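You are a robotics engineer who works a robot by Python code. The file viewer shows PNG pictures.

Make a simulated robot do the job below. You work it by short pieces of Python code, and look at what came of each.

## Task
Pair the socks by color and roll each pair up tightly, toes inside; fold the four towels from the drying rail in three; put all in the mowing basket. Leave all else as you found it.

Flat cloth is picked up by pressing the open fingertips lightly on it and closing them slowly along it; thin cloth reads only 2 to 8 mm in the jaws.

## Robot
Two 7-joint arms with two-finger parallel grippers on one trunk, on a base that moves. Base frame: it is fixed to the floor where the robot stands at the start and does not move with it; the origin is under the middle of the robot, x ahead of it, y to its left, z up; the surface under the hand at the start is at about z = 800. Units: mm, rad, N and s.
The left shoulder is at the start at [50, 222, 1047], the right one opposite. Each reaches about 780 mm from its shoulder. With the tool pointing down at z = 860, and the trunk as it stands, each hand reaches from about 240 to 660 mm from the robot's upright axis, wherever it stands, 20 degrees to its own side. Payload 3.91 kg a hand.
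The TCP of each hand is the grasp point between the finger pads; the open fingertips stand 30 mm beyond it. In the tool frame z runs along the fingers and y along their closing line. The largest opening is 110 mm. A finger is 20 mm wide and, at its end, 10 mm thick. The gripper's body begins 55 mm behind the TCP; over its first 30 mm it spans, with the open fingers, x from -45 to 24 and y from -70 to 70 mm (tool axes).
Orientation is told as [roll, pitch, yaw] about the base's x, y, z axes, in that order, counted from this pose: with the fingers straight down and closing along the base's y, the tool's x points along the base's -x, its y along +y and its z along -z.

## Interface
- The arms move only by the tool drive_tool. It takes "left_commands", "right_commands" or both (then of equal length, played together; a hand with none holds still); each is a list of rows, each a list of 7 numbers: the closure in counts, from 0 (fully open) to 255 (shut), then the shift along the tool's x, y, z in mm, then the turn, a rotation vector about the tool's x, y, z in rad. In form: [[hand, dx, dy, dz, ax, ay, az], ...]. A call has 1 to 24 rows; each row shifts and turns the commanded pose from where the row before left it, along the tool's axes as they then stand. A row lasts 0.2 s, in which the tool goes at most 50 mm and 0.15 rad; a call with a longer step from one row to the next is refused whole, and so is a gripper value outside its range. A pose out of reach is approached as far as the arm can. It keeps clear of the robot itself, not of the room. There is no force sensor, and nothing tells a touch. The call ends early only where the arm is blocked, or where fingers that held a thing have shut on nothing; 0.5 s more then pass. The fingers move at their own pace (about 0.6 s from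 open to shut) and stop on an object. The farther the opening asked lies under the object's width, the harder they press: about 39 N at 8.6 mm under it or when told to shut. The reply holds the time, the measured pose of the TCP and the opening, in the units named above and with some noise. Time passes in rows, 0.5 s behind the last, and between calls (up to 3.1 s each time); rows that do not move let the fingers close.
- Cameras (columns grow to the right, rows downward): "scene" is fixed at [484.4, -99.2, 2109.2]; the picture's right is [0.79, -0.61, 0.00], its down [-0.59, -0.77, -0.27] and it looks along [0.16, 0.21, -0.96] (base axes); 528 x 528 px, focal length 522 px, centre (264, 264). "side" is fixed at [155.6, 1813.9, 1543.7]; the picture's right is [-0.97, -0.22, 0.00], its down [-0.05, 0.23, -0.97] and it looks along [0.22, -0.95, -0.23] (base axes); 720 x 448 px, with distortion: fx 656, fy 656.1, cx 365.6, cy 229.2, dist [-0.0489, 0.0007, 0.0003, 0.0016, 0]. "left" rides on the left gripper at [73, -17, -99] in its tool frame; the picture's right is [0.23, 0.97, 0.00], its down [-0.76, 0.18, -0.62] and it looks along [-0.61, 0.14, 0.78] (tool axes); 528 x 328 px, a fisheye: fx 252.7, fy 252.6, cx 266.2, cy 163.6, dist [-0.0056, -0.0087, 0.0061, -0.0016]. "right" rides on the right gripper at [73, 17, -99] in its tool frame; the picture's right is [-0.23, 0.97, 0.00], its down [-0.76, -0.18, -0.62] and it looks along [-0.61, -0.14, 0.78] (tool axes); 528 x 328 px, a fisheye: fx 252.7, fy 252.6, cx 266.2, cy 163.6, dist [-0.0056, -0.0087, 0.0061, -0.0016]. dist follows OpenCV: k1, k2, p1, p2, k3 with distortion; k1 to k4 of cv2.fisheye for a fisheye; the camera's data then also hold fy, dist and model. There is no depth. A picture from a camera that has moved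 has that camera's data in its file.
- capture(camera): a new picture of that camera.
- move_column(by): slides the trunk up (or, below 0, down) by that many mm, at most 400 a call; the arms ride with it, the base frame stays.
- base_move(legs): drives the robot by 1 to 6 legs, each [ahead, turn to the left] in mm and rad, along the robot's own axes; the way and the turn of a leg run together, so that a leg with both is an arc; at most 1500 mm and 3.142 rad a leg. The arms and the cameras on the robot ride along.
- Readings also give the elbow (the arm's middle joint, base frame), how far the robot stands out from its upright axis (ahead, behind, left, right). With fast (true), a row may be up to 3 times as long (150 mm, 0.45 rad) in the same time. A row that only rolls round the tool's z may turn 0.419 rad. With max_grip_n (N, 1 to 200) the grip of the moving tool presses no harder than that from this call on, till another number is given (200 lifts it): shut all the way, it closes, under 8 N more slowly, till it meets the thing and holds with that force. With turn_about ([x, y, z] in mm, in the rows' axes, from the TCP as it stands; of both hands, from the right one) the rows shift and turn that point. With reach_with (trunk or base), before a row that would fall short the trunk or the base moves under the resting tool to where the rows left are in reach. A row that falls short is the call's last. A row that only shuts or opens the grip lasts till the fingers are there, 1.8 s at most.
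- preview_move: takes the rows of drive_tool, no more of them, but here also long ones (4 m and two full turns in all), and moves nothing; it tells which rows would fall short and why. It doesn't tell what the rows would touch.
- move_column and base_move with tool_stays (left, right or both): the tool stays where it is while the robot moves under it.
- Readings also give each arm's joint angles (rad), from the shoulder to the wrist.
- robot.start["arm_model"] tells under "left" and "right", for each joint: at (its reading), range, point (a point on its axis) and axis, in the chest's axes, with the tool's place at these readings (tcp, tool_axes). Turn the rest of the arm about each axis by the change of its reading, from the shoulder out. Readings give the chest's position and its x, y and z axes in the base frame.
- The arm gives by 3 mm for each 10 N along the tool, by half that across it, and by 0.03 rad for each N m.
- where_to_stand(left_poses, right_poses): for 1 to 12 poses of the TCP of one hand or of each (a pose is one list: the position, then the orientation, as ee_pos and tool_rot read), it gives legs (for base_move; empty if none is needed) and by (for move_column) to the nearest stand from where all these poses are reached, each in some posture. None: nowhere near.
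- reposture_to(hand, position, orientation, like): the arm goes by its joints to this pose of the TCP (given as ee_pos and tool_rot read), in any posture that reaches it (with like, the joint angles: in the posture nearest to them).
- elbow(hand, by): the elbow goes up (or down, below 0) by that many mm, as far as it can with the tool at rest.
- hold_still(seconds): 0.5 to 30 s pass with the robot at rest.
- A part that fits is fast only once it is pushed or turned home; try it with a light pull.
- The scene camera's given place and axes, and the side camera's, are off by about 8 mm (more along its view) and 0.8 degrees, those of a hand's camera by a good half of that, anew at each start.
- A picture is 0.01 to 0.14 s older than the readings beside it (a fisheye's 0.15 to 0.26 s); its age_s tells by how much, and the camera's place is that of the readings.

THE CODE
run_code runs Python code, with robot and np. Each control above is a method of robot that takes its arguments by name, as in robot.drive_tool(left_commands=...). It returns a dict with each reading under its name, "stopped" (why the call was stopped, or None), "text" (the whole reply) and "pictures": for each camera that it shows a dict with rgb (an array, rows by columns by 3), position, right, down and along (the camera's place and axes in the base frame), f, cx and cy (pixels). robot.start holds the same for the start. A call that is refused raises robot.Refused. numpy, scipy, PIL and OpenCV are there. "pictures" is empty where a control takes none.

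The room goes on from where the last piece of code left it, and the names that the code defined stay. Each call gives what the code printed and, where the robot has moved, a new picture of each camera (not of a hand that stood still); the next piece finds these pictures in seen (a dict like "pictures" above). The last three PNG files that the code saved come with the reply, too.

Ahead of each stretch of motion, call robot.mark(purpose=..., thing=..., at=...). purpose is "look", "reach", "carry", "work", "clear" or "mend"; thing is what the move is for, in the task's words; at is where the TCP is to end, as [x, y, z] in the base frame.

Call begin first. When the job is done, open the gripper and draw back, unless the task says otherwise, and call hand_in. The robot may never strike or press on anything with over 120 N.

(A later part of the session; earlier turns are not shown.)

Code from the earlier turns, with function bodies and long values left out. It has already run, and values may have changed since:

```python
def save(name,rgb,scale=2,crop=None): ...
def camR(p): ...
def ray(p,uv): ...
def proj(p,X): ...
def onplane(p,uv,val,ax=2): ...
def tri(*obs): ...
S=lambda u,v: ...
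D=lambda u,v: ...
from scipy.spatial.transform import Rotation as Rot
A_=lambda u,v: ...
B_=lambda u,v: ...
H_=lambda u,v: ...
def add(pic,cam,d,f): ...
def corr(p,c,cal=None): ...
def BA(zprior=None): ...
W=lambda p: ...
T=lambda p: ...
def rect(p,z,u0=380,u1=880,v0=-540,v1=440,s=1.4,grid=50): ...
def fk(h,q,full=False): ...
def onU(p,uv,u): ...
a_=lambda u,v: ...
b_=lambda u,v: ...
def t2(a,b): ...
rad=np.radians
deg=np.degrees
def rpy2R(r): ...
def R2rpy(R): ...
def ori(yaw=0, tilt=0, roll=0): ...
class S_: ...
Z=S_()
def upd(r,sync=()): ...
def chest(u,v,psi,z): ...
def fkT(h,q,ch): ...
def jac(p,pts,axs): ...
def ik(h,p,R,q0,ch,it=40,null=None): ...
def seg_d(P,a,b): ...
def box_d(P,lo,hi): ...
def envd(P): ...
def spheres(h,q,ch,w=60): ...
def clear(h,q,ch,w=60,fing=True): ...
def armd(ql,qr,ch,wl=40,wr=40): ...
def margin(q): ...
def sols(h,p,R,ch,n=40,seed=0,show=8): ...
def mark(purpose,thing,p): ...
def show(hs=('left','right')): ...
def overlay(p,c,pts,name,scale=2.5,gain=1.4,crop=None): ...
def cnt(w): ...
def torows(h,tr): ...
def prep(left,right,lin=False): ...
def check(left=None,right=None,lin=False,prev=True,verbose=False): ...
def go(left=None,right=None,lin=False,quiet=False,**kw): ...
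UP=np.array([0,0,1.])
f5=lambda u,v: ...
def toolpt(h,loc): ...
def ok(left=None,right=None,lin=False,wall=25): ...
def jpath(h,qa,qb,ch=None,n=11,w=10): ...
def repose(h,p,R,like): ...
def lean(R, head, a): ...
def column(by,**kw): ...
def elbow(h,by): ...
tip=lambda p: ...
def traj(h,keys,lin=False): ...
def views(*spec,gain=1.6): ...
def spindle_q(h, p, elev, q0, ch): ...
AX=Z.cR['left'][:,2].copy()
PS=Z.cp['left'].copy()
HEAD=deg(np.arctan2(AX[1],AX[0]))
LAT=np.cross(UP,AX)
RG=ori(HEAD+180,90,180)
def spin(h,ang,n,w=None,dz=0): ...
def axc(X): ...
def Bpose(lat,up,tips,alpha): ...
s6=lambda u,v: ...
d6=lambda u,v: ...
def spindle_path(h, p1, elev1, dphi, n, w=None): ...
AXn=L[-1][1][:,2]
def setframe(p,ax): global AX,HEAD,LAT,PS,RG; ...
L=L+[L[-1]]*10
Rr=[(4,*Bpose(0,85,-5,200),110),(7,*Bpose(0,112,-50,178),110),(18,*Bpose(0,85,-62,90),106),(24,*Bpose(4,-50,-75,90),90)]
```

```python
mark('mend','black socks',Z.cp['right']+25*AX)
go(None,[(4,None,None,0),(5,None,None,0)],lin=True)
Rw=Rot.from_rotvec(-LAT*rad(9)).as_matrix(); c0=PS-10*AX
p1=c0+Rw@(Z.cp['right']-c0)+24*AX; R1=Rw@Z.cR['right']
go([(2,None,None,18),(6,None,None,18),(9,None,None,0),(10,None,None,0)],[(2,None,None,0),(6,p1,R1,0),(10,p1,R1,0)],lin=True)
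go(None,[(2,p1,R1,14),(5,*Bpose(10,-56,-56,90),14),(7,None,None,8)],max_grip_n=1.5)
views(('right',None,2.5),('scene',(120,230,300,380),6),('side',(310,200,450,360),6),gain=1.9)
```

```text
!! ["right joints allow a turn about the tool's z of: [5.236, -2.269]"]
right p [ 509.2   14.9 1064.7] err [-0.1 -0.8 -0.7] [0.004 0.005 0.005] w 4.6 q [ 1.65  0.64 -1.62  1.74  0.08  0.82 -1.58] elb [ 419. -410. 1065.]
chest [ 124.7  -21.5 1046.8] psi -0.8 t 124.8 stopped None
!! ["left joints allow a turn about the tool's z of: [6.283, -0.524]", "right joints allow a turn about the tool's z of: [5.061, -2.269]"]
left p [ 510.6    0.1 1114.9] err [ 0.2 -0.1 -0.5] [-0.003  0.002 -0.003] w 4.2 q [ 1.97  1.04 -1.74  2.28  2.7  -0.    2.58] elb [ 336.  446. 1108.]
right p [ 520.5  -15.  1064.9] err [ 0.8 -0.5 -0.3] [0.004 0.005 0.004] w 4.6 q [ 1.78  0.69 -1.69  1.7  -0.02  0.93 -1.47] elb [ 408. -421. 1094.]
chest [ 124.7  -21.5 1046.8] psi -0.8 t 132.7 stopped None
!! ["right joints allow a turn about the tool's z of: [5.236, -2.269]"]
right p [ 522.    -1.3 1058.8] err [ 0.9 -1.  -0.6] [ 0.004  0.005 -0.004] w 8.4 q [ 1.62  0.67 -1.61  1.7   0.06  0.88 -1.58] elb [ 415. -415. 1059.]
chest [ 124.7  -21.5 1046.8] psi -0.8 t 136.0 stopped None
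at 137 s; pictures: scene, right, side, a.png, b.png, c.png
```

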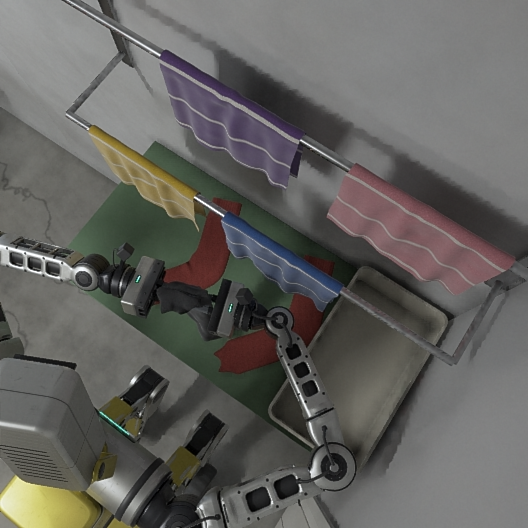

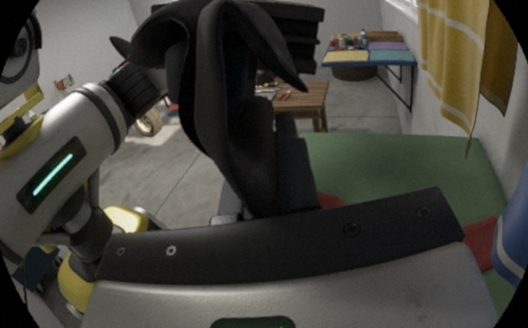

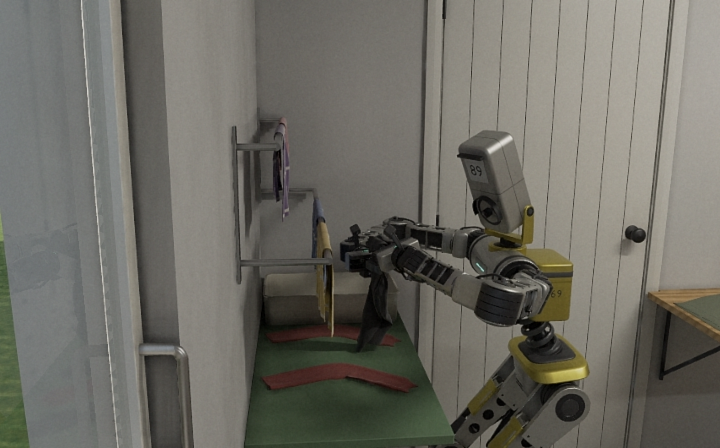

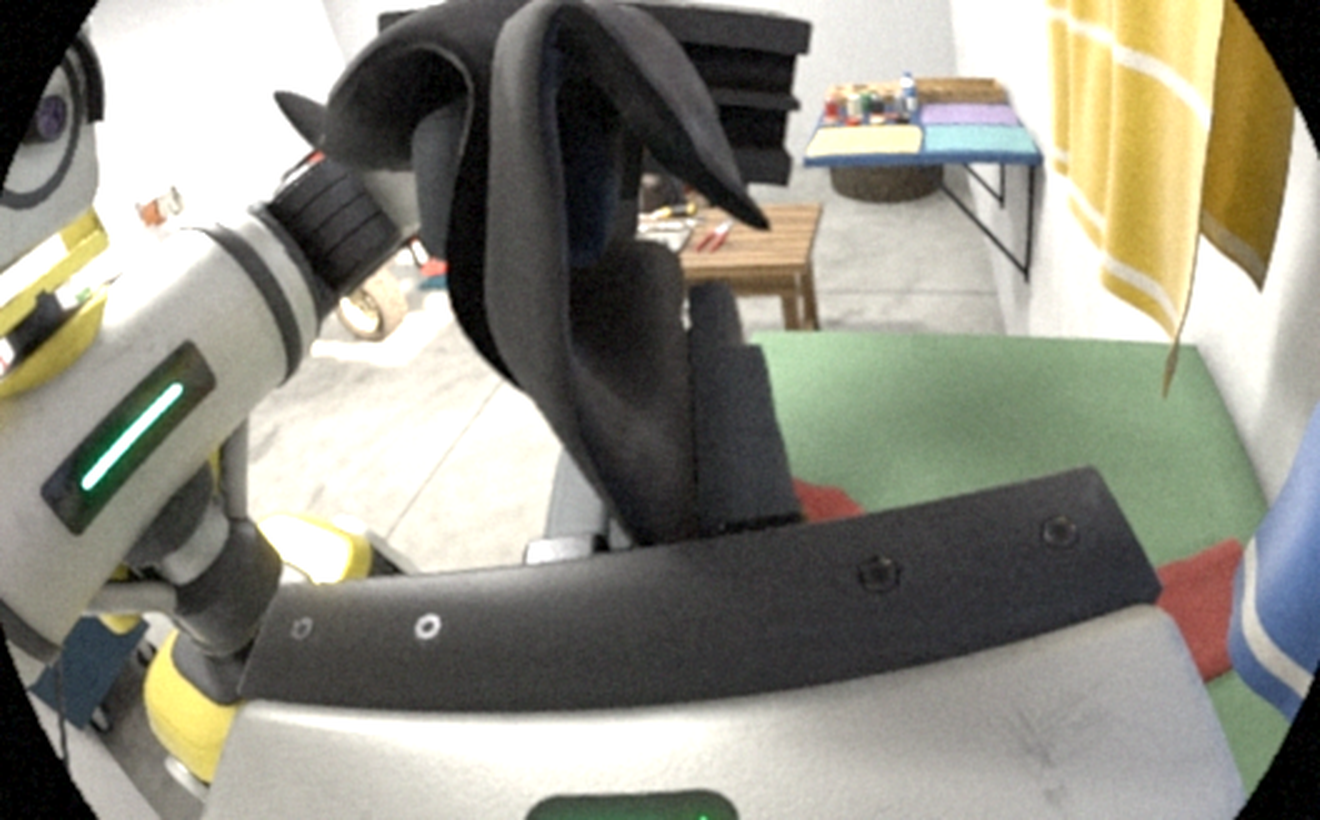

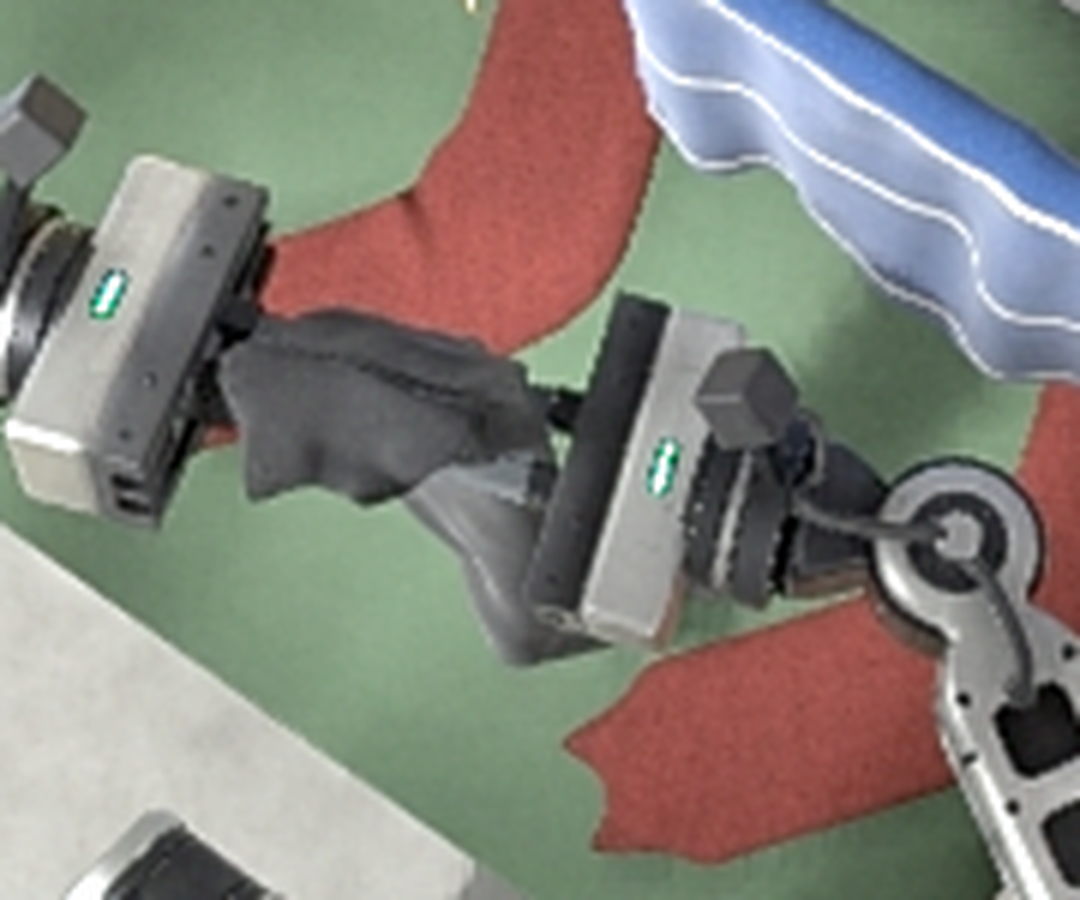

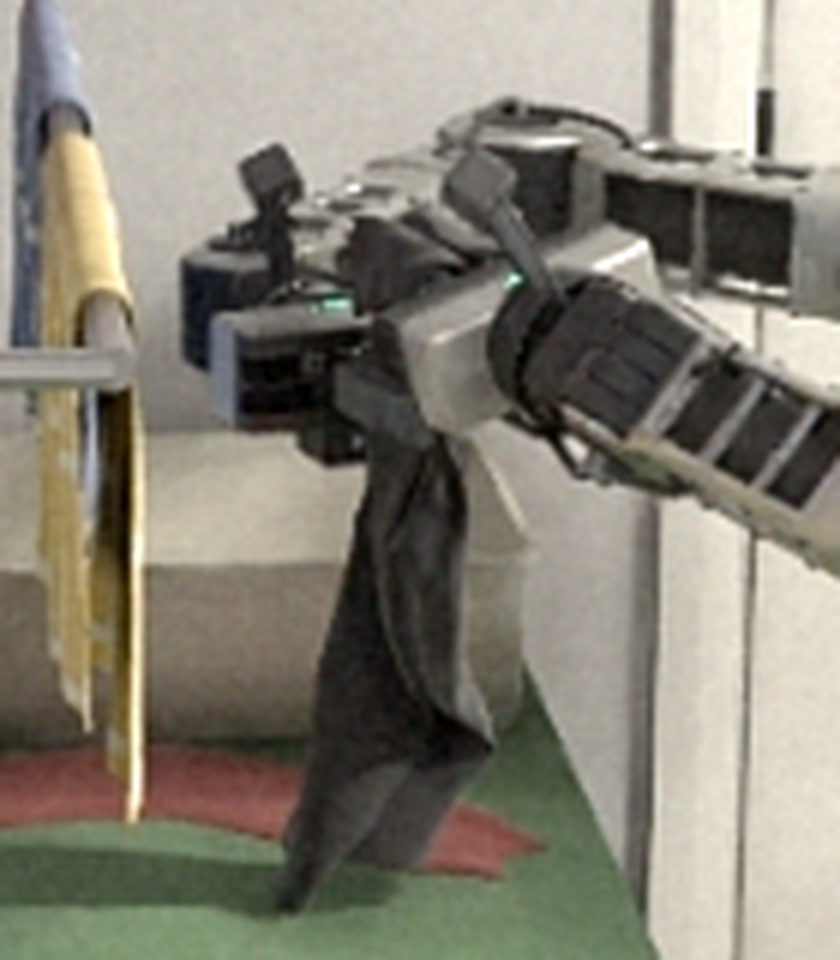

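```python
mark('work','black socks',PS); go(spin('left',6.6,22)); show(('right',))
views(('right',None,2.5),('scene',(120,230,300,380),6),('side',(310,200,450,360),6),gain=1.9)
```

```text
!! ["left joints allow a turn about the tool's z of: [4.538, -6.283]"]
left p [ 509.9   -0.3 1115.4] err [-0.5 -0.5  0. ] [-0.003  0.003  0.005] w 4.2 q [ 1.96  1.04 -1.73  2.29  1.14 -0.02 -2.46] elb [ 336.  446. 1107.]
chest [ 124.7  -21.5 1046.2] psi -0.8 t 141.5 stopped None
right p [ 522.1   -1.2 1059. ] err [ 0.9 -0.9 -0.4] [ 0.004  0.005 -0.004] w 8.4 q [ 1.63  0.66 -1.61  1.7   0.06  0.88 -1.58] elb [ 416. -416. 1059.]
chest [ 124.7  -21.5 1046.2] psi -0.8 t 141.5 stopped None
at 143 s; pictures: scene, left, side, a.png, b.png, c.png
```

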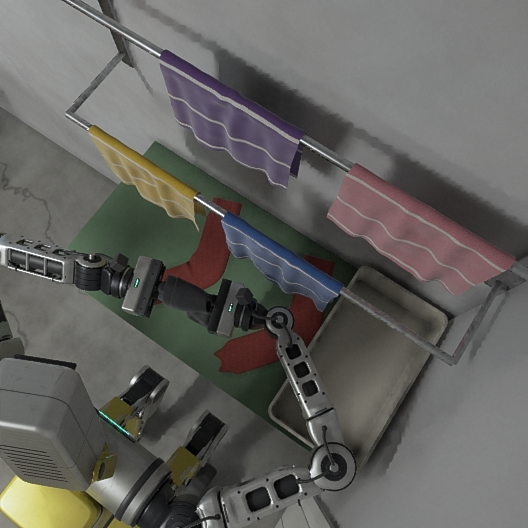

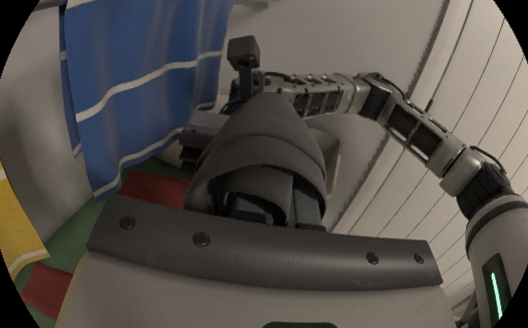

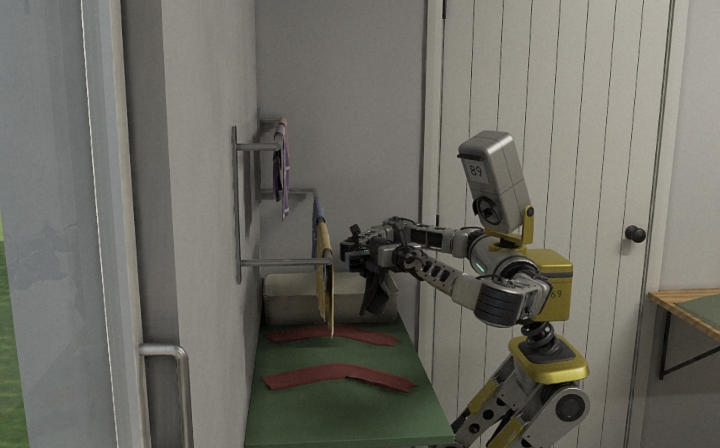

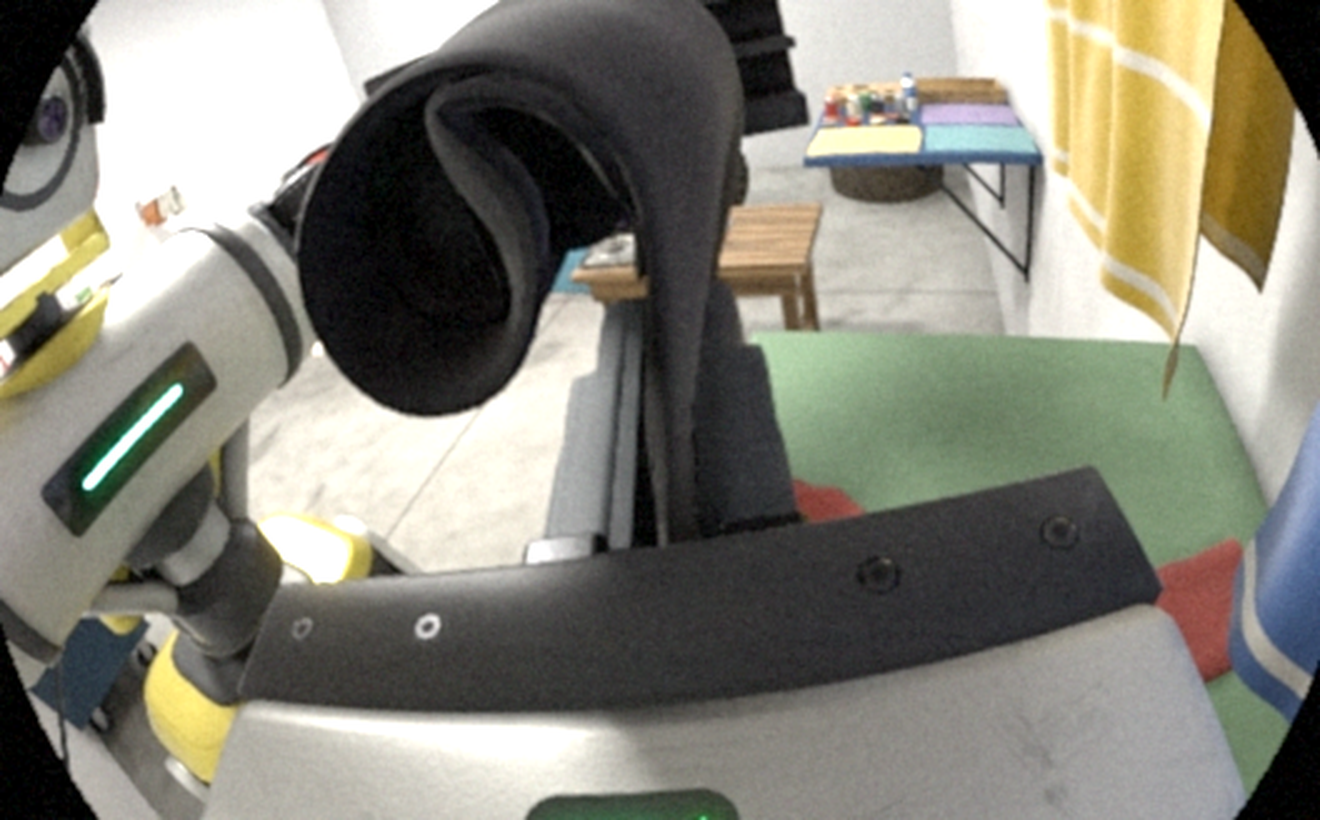

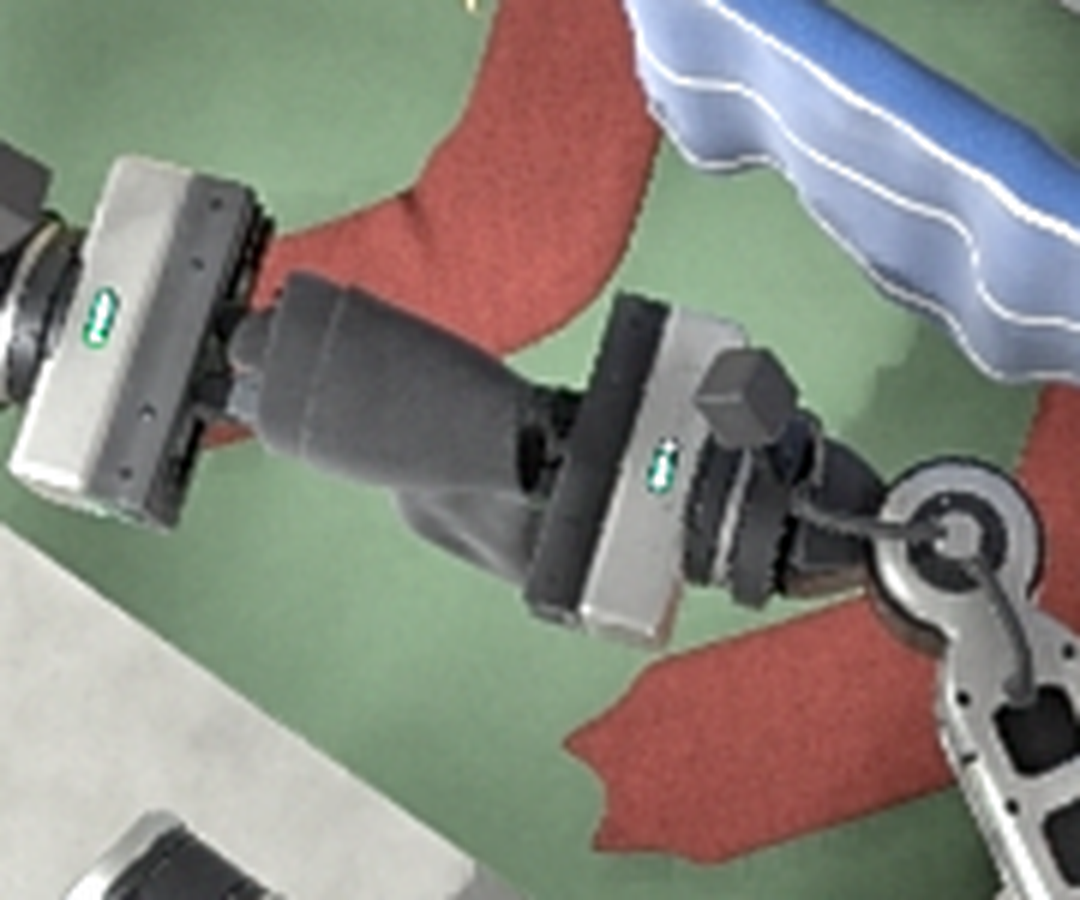

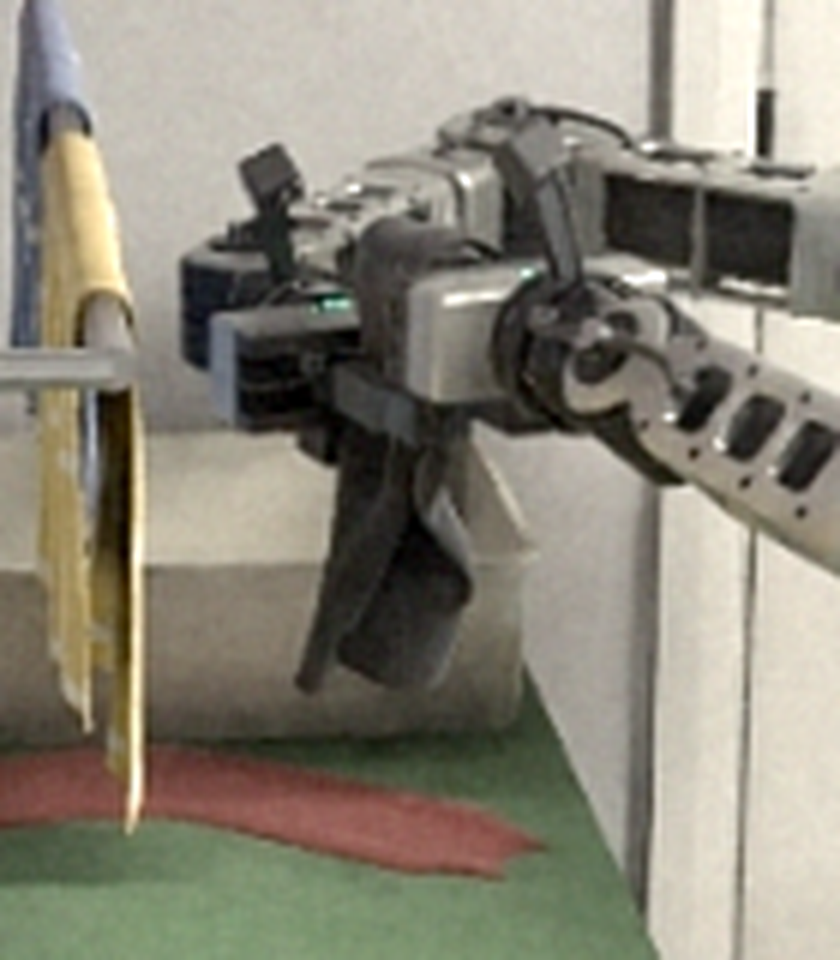

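```python
go(None,[(1,None,None,4.5),(2,None,None,4.5)],lin=True)
L=spin('left',4.4,15); print(robot.preview_move(left_commands=torows('left',L))['text'])
go(L); show(('right',))
views(('right',None,2.5),('scene',(120,230,300,380),6),('left',None,2),gain=2)
```

```text
!! ["right joints allow a turn about the tool's z of: [5.236, -2.269]", 'stopped in row 2 (right hand): the held thing left the tool; the commanded pose is now the measured one']
left p [ 509.9   -0.5 1115.1] err [-0.5 -0.7 -0.3] [-0.004  0.01   0.005] w 4.2 q [ 1.96  1.04 -1.73  2.29  1.14 -0.02 -2.46] elb [ 336.  446. 1107.]
right p [ 522.6   -1.1 1059.3] err [ 1.4 -0.7 -0.1] [ 0.003  0.006 -0.004] w 4.2 q [ 1.63  0.66 -1.61  1.7   0.06  0.88 -1.58] elb [ 416. -416. 1059.]
chest [ 124.7  -21.5 1046.1] psi -0.8 t 145.5 stopped stopped in row 2 (right hand): the held thing left the tool; the commanded pose is now the measured one
Traceback (most recent call last):
  File "code57", line 2, in <module>
    go(None,[(1,None,None,4.5),(2,None,None,4.5)],lin=True)
    ~~^^^^^^^^^^^^^^^^^^^^^^^^^^^^^^^^^^^^^^^^^^^^^^^^^^^^^
  File "code10", line 52, in go
    show(); raise RuntimeError('stopped: %s'%r['stopped'])
            ^^^^^^^^^^^^^^^^^^^^^^^^^^^^^^^^^^^^^^^^^^^^^^
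RuntimeError: stopped: stopped in row 2 (right hand): the held thing left the tool; the commanded pose is now the measured one
at 146 s; pictures: scene, right, side
```

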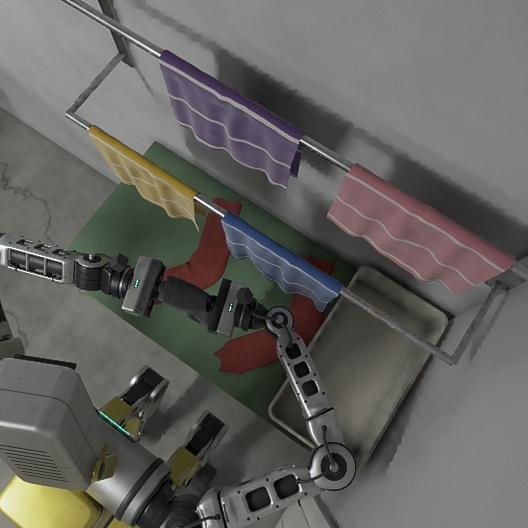

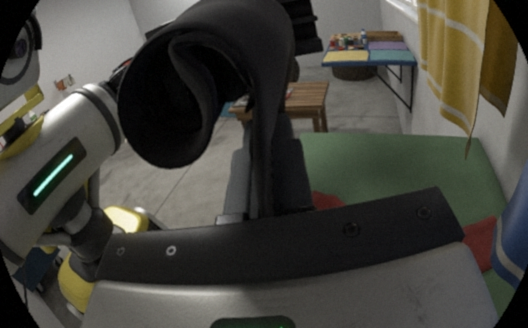

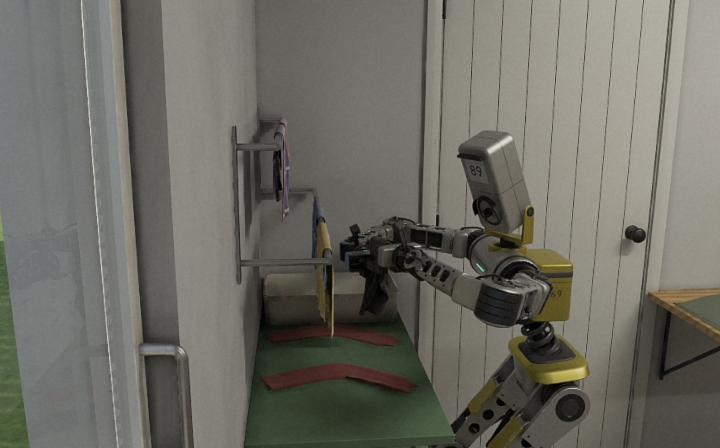

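```python
upd(Z.r,('right',))
def go(left=None,right=None,lin=False,quiet=False,**kw):
    trs,n=prep(left,right,lin); k=int(np.ceil(n/24)); cuts=np.linspace(0,n,k+1).round().astype(int)
    for a,b in zip(cuts[:-1],cuts[1:]):
        r=robot.drive_tool(**{h+'_commands':torows(h,trs[h][a:b]) for h in trs},**kw)
        for h in trs: Z.cp[h],Z.cR[h],Z.gw[h]=trs[h][b-1]
        upd(r)
        extra=[l for l in r['text'].split('\n') if not any(l.startswith(s) for s in('time_s','left_','right_','trunk','robot x','stands','chest','left joints allow','right joints allow'))]
        if extra: print('!!',extra)
        if r['stopped'] or any('short' in l for l in extra):
            show(); upd(r,tuple(trs)); raise RuntimeError('stopped: %s'%r['stopped'])
    if not quiet: show(tuple(trs))
    return r
L=spin('left',4.4,15); print(robot.preview_move(left_commands=torows('left',L))['text'])
go(L); show(('right',))
views(('right',None,2.5),('scene',(120,230,300,380),6),('left',None,2),gain=2)
```

```text
every row is in reach
!! ['stopped in row 12 (right hand): the arm was blocked; the commanded pose is now the measured one']
left p [ 498.    -6.8 1094.8] err [-12.3  -6.9 -20.6] [-0.331  1.169  0.017] w 4.2 q [ 2.1   1.02 -1.9   2.32 -1.61 -0.03 -2.88] elb [ 334.  441. 1125.]
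right p [ 537.4    0.3 1075.4] err [14.8  1.3 16.1] [ 0.011 -0.016 -0.052] w 6.5 q [ 1.66  0.66 -1.59  1.67  0.06  0.85 -1.56] elb [ 417. -414. 1065.]
chest [ 124.9  -21.6 1044.7] psi -0.8 t 152.5 stopped stopped in row 12 (right hand): the arm was blocked; the commanded pose is now the measured one
Traceback (most recent call last):
  File "code58", line 16, in <module>
    go(L); show(('right',))
    ~~^^^
  File "code58", line 12, in go
    show(); upd(r,tuple(trs)); raise RuntimeError('stopped: %s'%r['stopped'])
                               ^^^^^^^^^^^^^^^^^^^^^^^^^^^^^^^^^^^^^^^^^^^^^^
RuntimeError: stopped: stopped in row 12 (right hand): the arm was blocked; the commanded pose is now the measured one
at 153 s; pictures: scene, right, left, side
```

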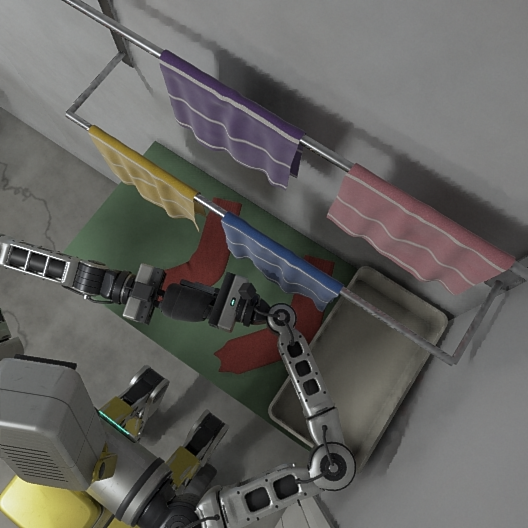

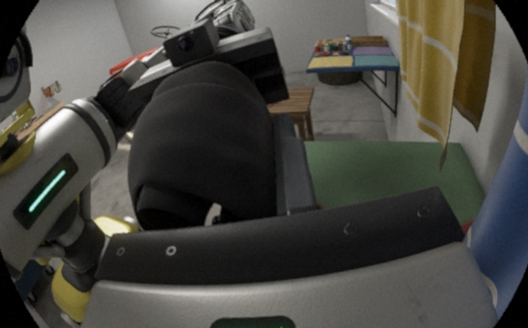

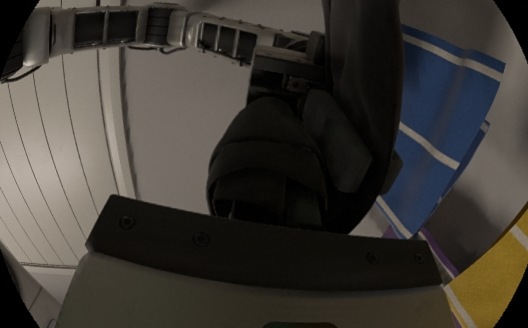

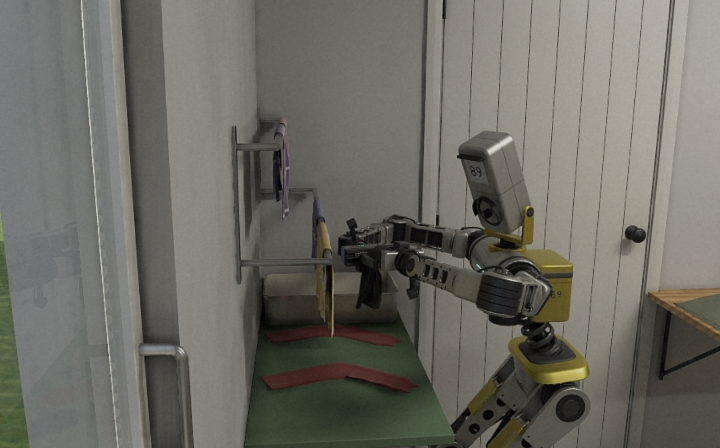

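```python
print(Z.r['text']); upd(Z.r,('left','right')); Z.gw['right']=6.5
mark('mend','black socks',Z.cp['right']); go(None,[(1,None,None,16),(2,None,None,16)],lin=True); show(('left',))
views(('right',None,2.5),('scene',(120,230,300,380),6),('left',None,2),gain=2)
```

```text
time_s: 152.5
left_ee_pos: [472.9, 156.4, 1094.8]
left_tool_rot: [0.789, -1.483, -1.721]
left_gripper_width: 4.2
left_joint angles: [2.096, 1.019, -1.897, 2.318, -1.613, -0.026, -2.878]
left_elbow: [171.0, 526.0, 1125.0]
right_ee_pos: [507.8, 175.9, 1075.4]
right_tool_rot: [2.218, 1.553, 1.257]
right_gripper_width: 6.5
right_joint angles: [1.655, 0.656, -1.592, 1.669, 0.063, 0.846, -1.564]
right_elbow: [529.0, -255.0, 1065.0]
left joints allow a turn about the tool's z of: [1.222, -6.283]
trunk travel left (down, up): [-288.0, 195.0]
robot x, y, heading: [125.3, 21.1, 0.317]
stands out: [510.0, 290.0, 530.0, 450.0]
chest position: [125.1, 20.4, 1044.7]
chest axes: [[0.9495, 0.3137, -0.0002], [-0.3137, 0.9495, 0.0002], [0.0003, -0.0001, 1.0]]
stopped in row 12 (right hand): the arm was blocked; the commanded pose is now the measured one
right p [ 539.2    0.2 1075.8] err [ 1.8 -0.1  0.4] [ 0.001  0.013 -0.004] w 15.6 q [ 1.65  0.65 -1.59  1.66  0.07  0.85 -1.56] elb [ 417. -413. 1065.]
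chest [ 124.7  -21.5 1044.8] psi -0.8 t 153.8 stopped None
left p [ 495.5   -7.7 1095.1] err [-2.5 -0.9  0.3] [-0.003 -0.016 -0.011] w 4.6 q [ 2.09  1.02 -1.9   2.32 -1.62 -0.04 -2.89] elb [ 334.  441. 1125.]
chest [ 124.7  -21.5 1044.8] psi -0.8 t 153.8 stopped None
at 156 s; pictures: scene, right, left, side, a.png, b.png, c.png
```

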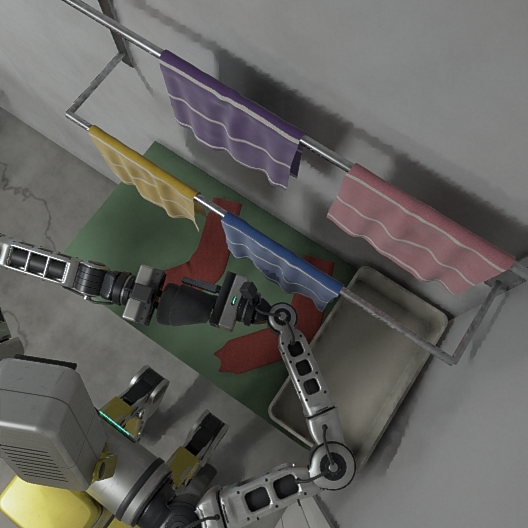

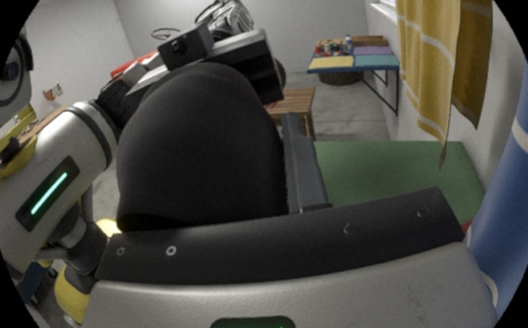

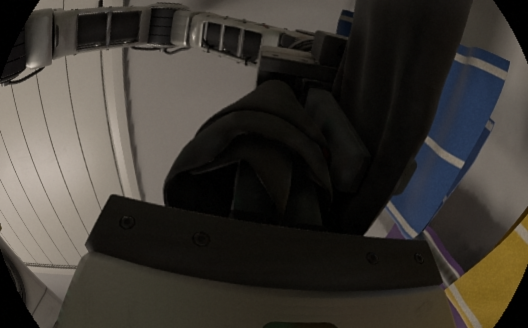

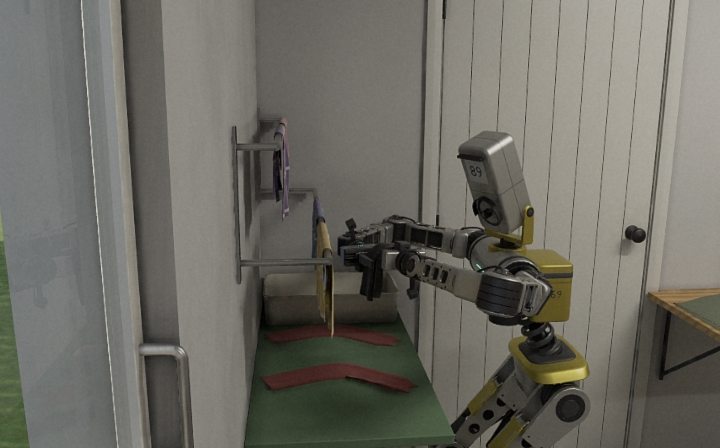

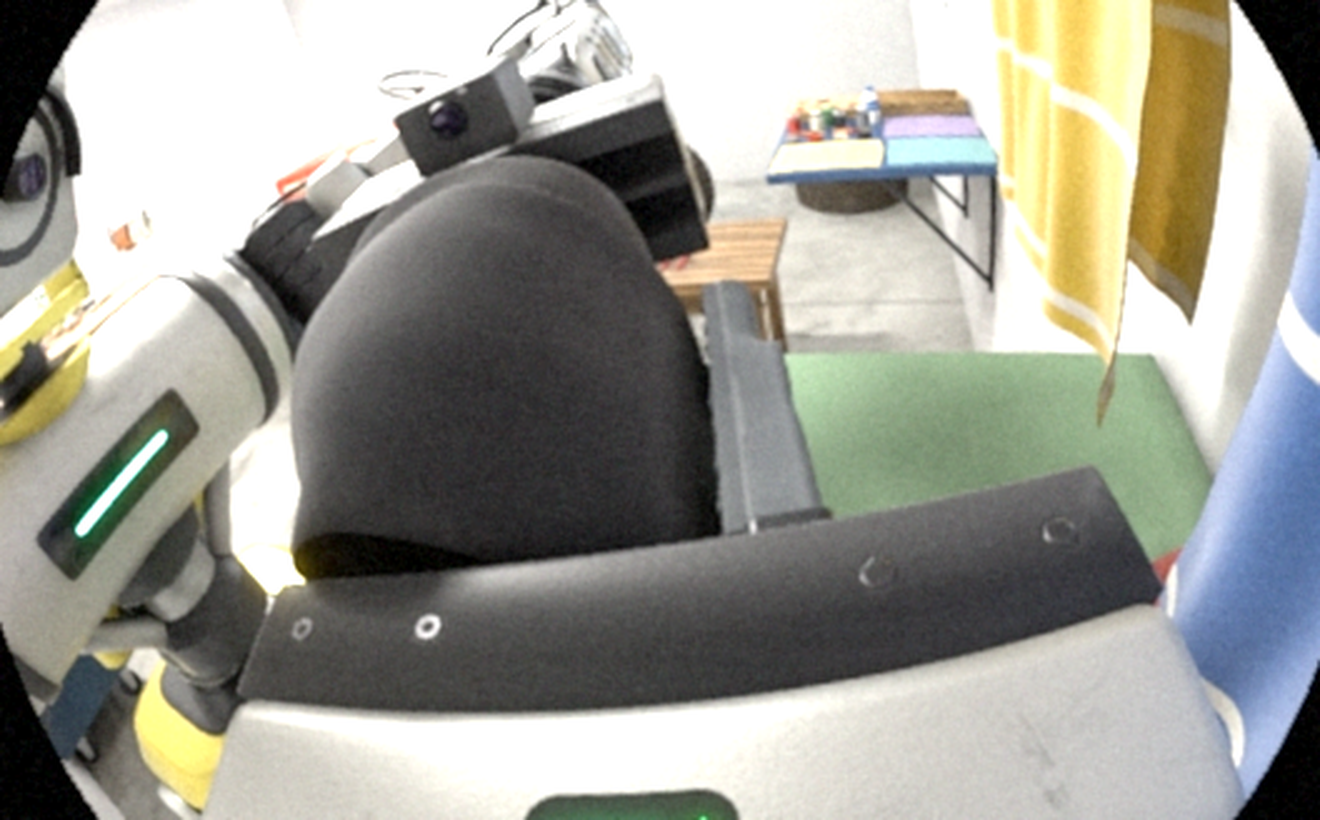

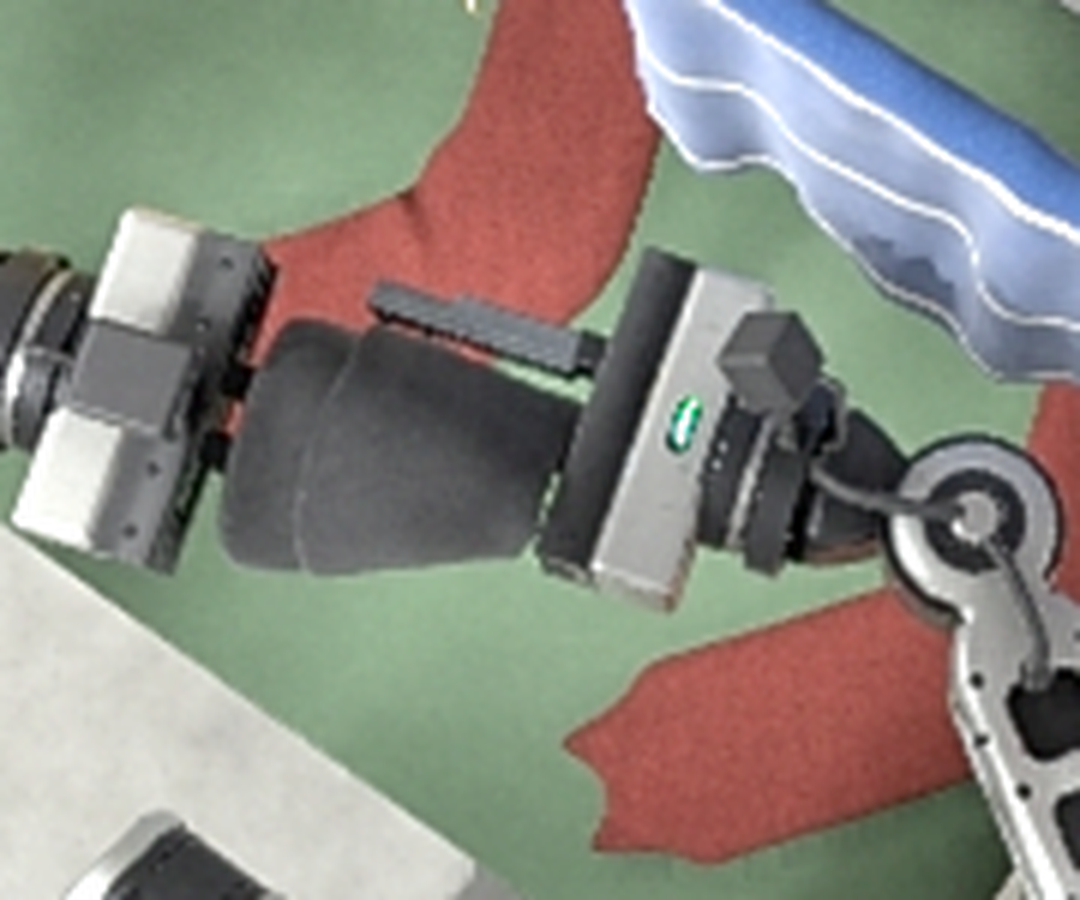

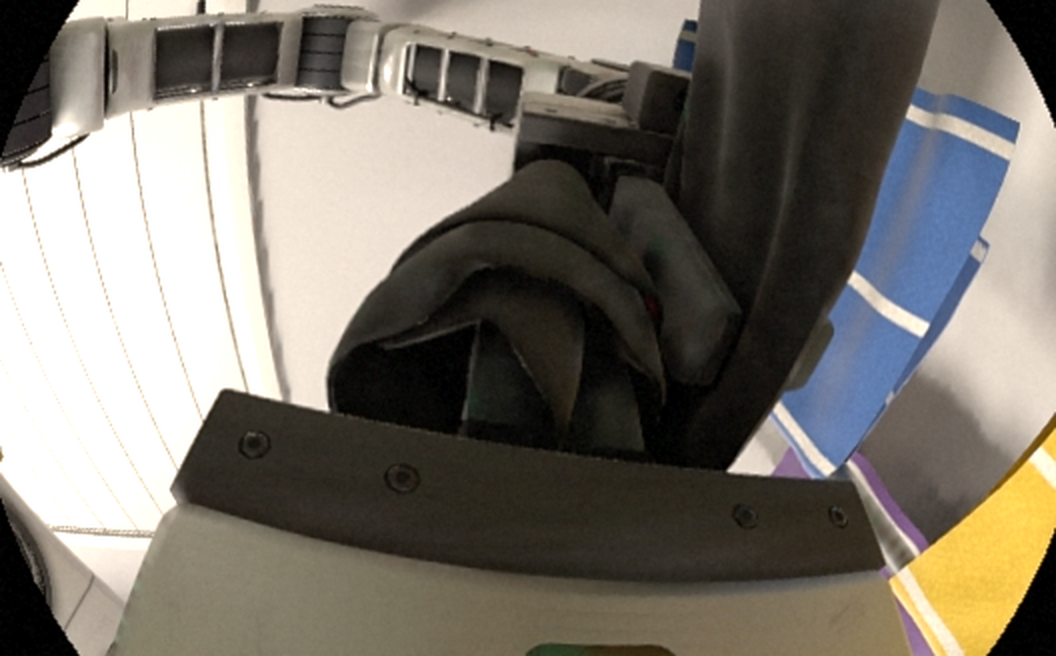

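```python
def aim(R,z):
    ax=np.cross(R[:,2],z); n=np.linalg.norm(ax); return Rot.from_rotvec(ax/max(n,1e-9)*np.arcsin(min(1,n))).as_matrix()@R
Ra=aim(Z.cR['left'],AX)
L=[(1,None,None,0),(6,PS,Ra,0)]; Rr=[(1,None,None,9),(6,*Bpose(12,-60,-56,90),9)]
mark('mend','black socks',PS); go(L,Rr)
for a in(1.3,1.25,1.2,1.1,1.0):
    L=spin('left',a,5); t=robot.preview_move(left_commands=torows('left',L))['text']
    if t.startswith('every'): break
print(a); mark('work','black socks',PS); go(L)
views(('right',None,2.5),('scene',(120,230,300,380),6),('left',None,2),gain=2)
```

```text
left p [ 511.5    1.4 1116.9] err [1.1 1.2 1.5] [ 0.001 -0.014 -0.003] w 4.2 q [ 2.04  1.04 -1.82  2.28 -1.98 -0.04 -2.52] elb [ 333.  445. 1117.]
right p [ 521.3    0.5 1055.9] err [-1.7  0.2  0.5] [-0.002  0.009  0.008] w 8.4 q [ 1.62  0.66 -1.61  1.69  0.05  0.89 -1.58] elb [ 417. -414. 1058.]
chest [ 124.7  -21.5 1045.6] psi -0.8 t 159.8 stopped None
1.3
left p [ 511.7    1.3 1116.3] err [1.3 1.1 0.9] [-0.005 -0.015  0.001] w 4.2 q [ 1.97  1.05 -1.74  2.28 -2.79 -0.01 -3.03] elb [ 335.  446. 1106.]
chest [ 124.7  -21.5 1045.6] psi -0.8 t 161.7 stopped None
at 163 s; pictures: scene, right, left, side, a.png, b.png, c.png
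```

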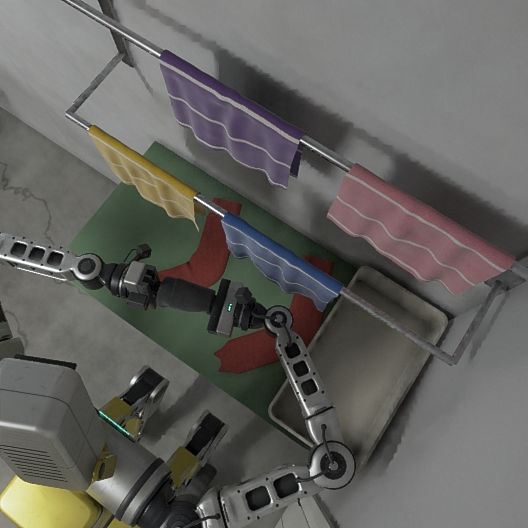

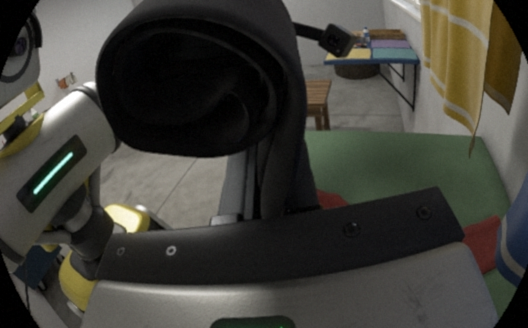

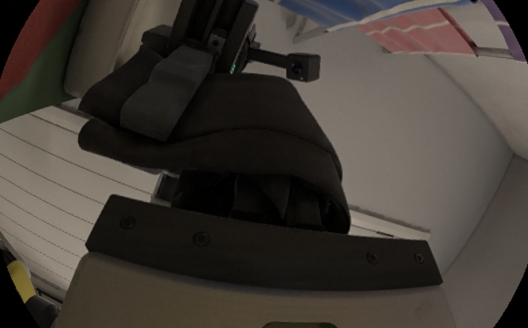

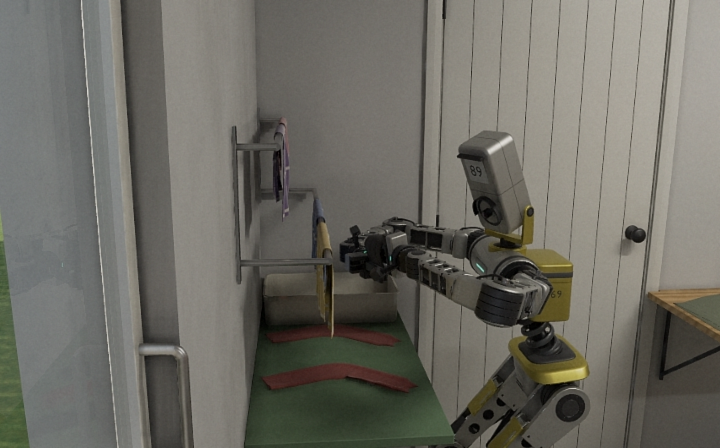

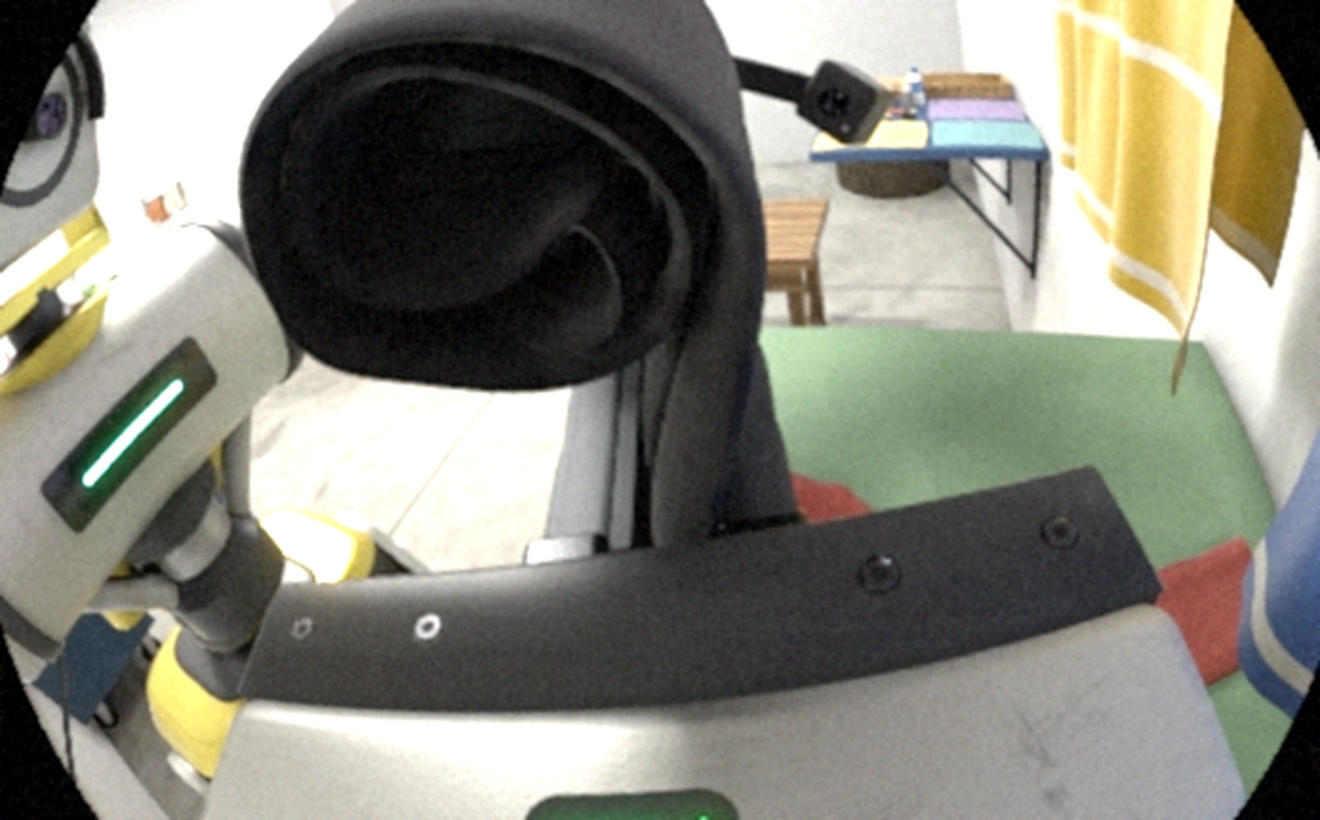

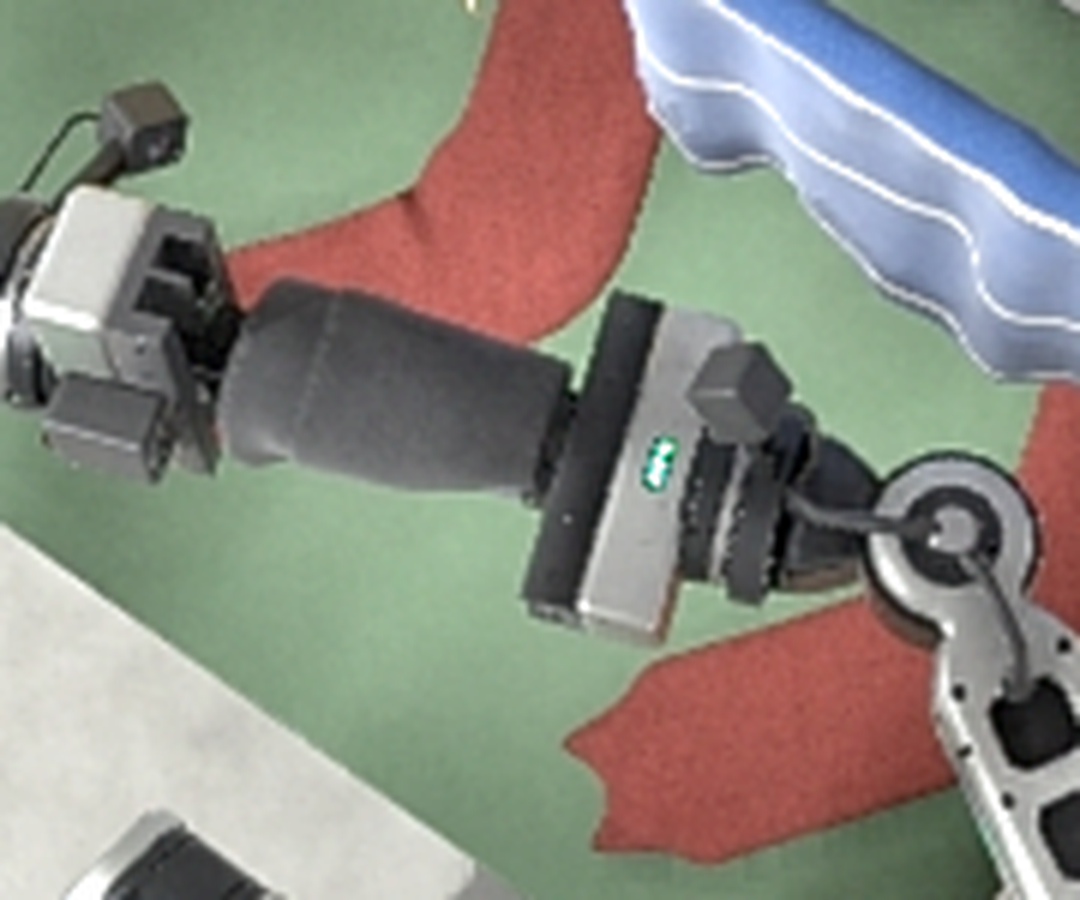

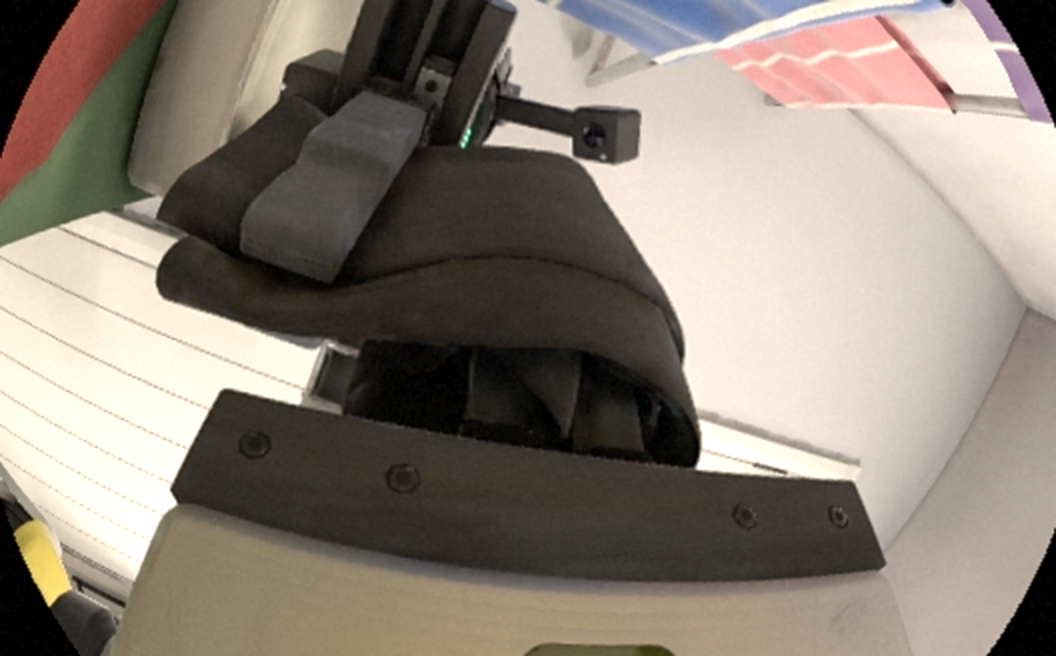

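```python
mark('work','black socks',Bpose(0,0,-55,90)[0])
Rr=[(2,*Bpose(6,-58,-55,90),76),(3,*Bpose(4,-50,-55,90),80),(6,*Bpose(0,0,-54,90),78)]
ok(None,Rr,wall=14); go(None,Rr,max_grip_n=200)
n=20; al=np.linspace(90,375,n+1)[1:]; gp=np.interp(al,[90,150,230,375],[78,68,64,62])
Rr=[(*Bpose(0,0,-54,a),w) for a,w in zip(al,gp)]
aa=np.interp(al,[90,190,375],[0,0,120]); p,R=Z.cp['left'],Z.cR['left']
L=[(p,R@Rot.from_euler('z',-rad(a)).as_matrix(),0) for a in aa]
check(L,Rr)
```

```text
right n 6 step 20 mm 0.000 rad ikerr 0.0 marg 0.79 q [ 1.74  0.68 -1.57  1.72  0.08  0.88 -1.46] elb [ 409. -420. 1088.] {'rwall': (27, 6)}
arm-arm 24
every row is in reach
right p [ 511.1   -5.1 1116.4] err [-1.3  0.4  1. ] [-0.003  0.008  0.007] w 80.2 q [ 1.73  0.68 -1.55  1.72  0.06  0.88 -1.43] elb [ 409. -420. 1085.]
chest [ 124.7  -21.5 1045.6] psi -0.8 t 164.6 stopped None
left n 20 step 0 mm 0.161 rad ikerr 0.1 marg 0.02 q [ 2.03  1.04 -1.8   2.28 -1.78 -0.02 -1.92] elb [ 334.  445. 1116.] {}
right n 20 step 0 mm 0.249 rad ikerr 0.0 marg 0.05 q [ 2.4   0.38 -2.51  1.72  0.98  1.22  2.87] elb [ 372. -348. 1241.] {'rwall': (27, 1), 'blue': (13, 5)}
arm-arm 17
every row is in reach
at 165 s; pictures: scene, right, side
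```

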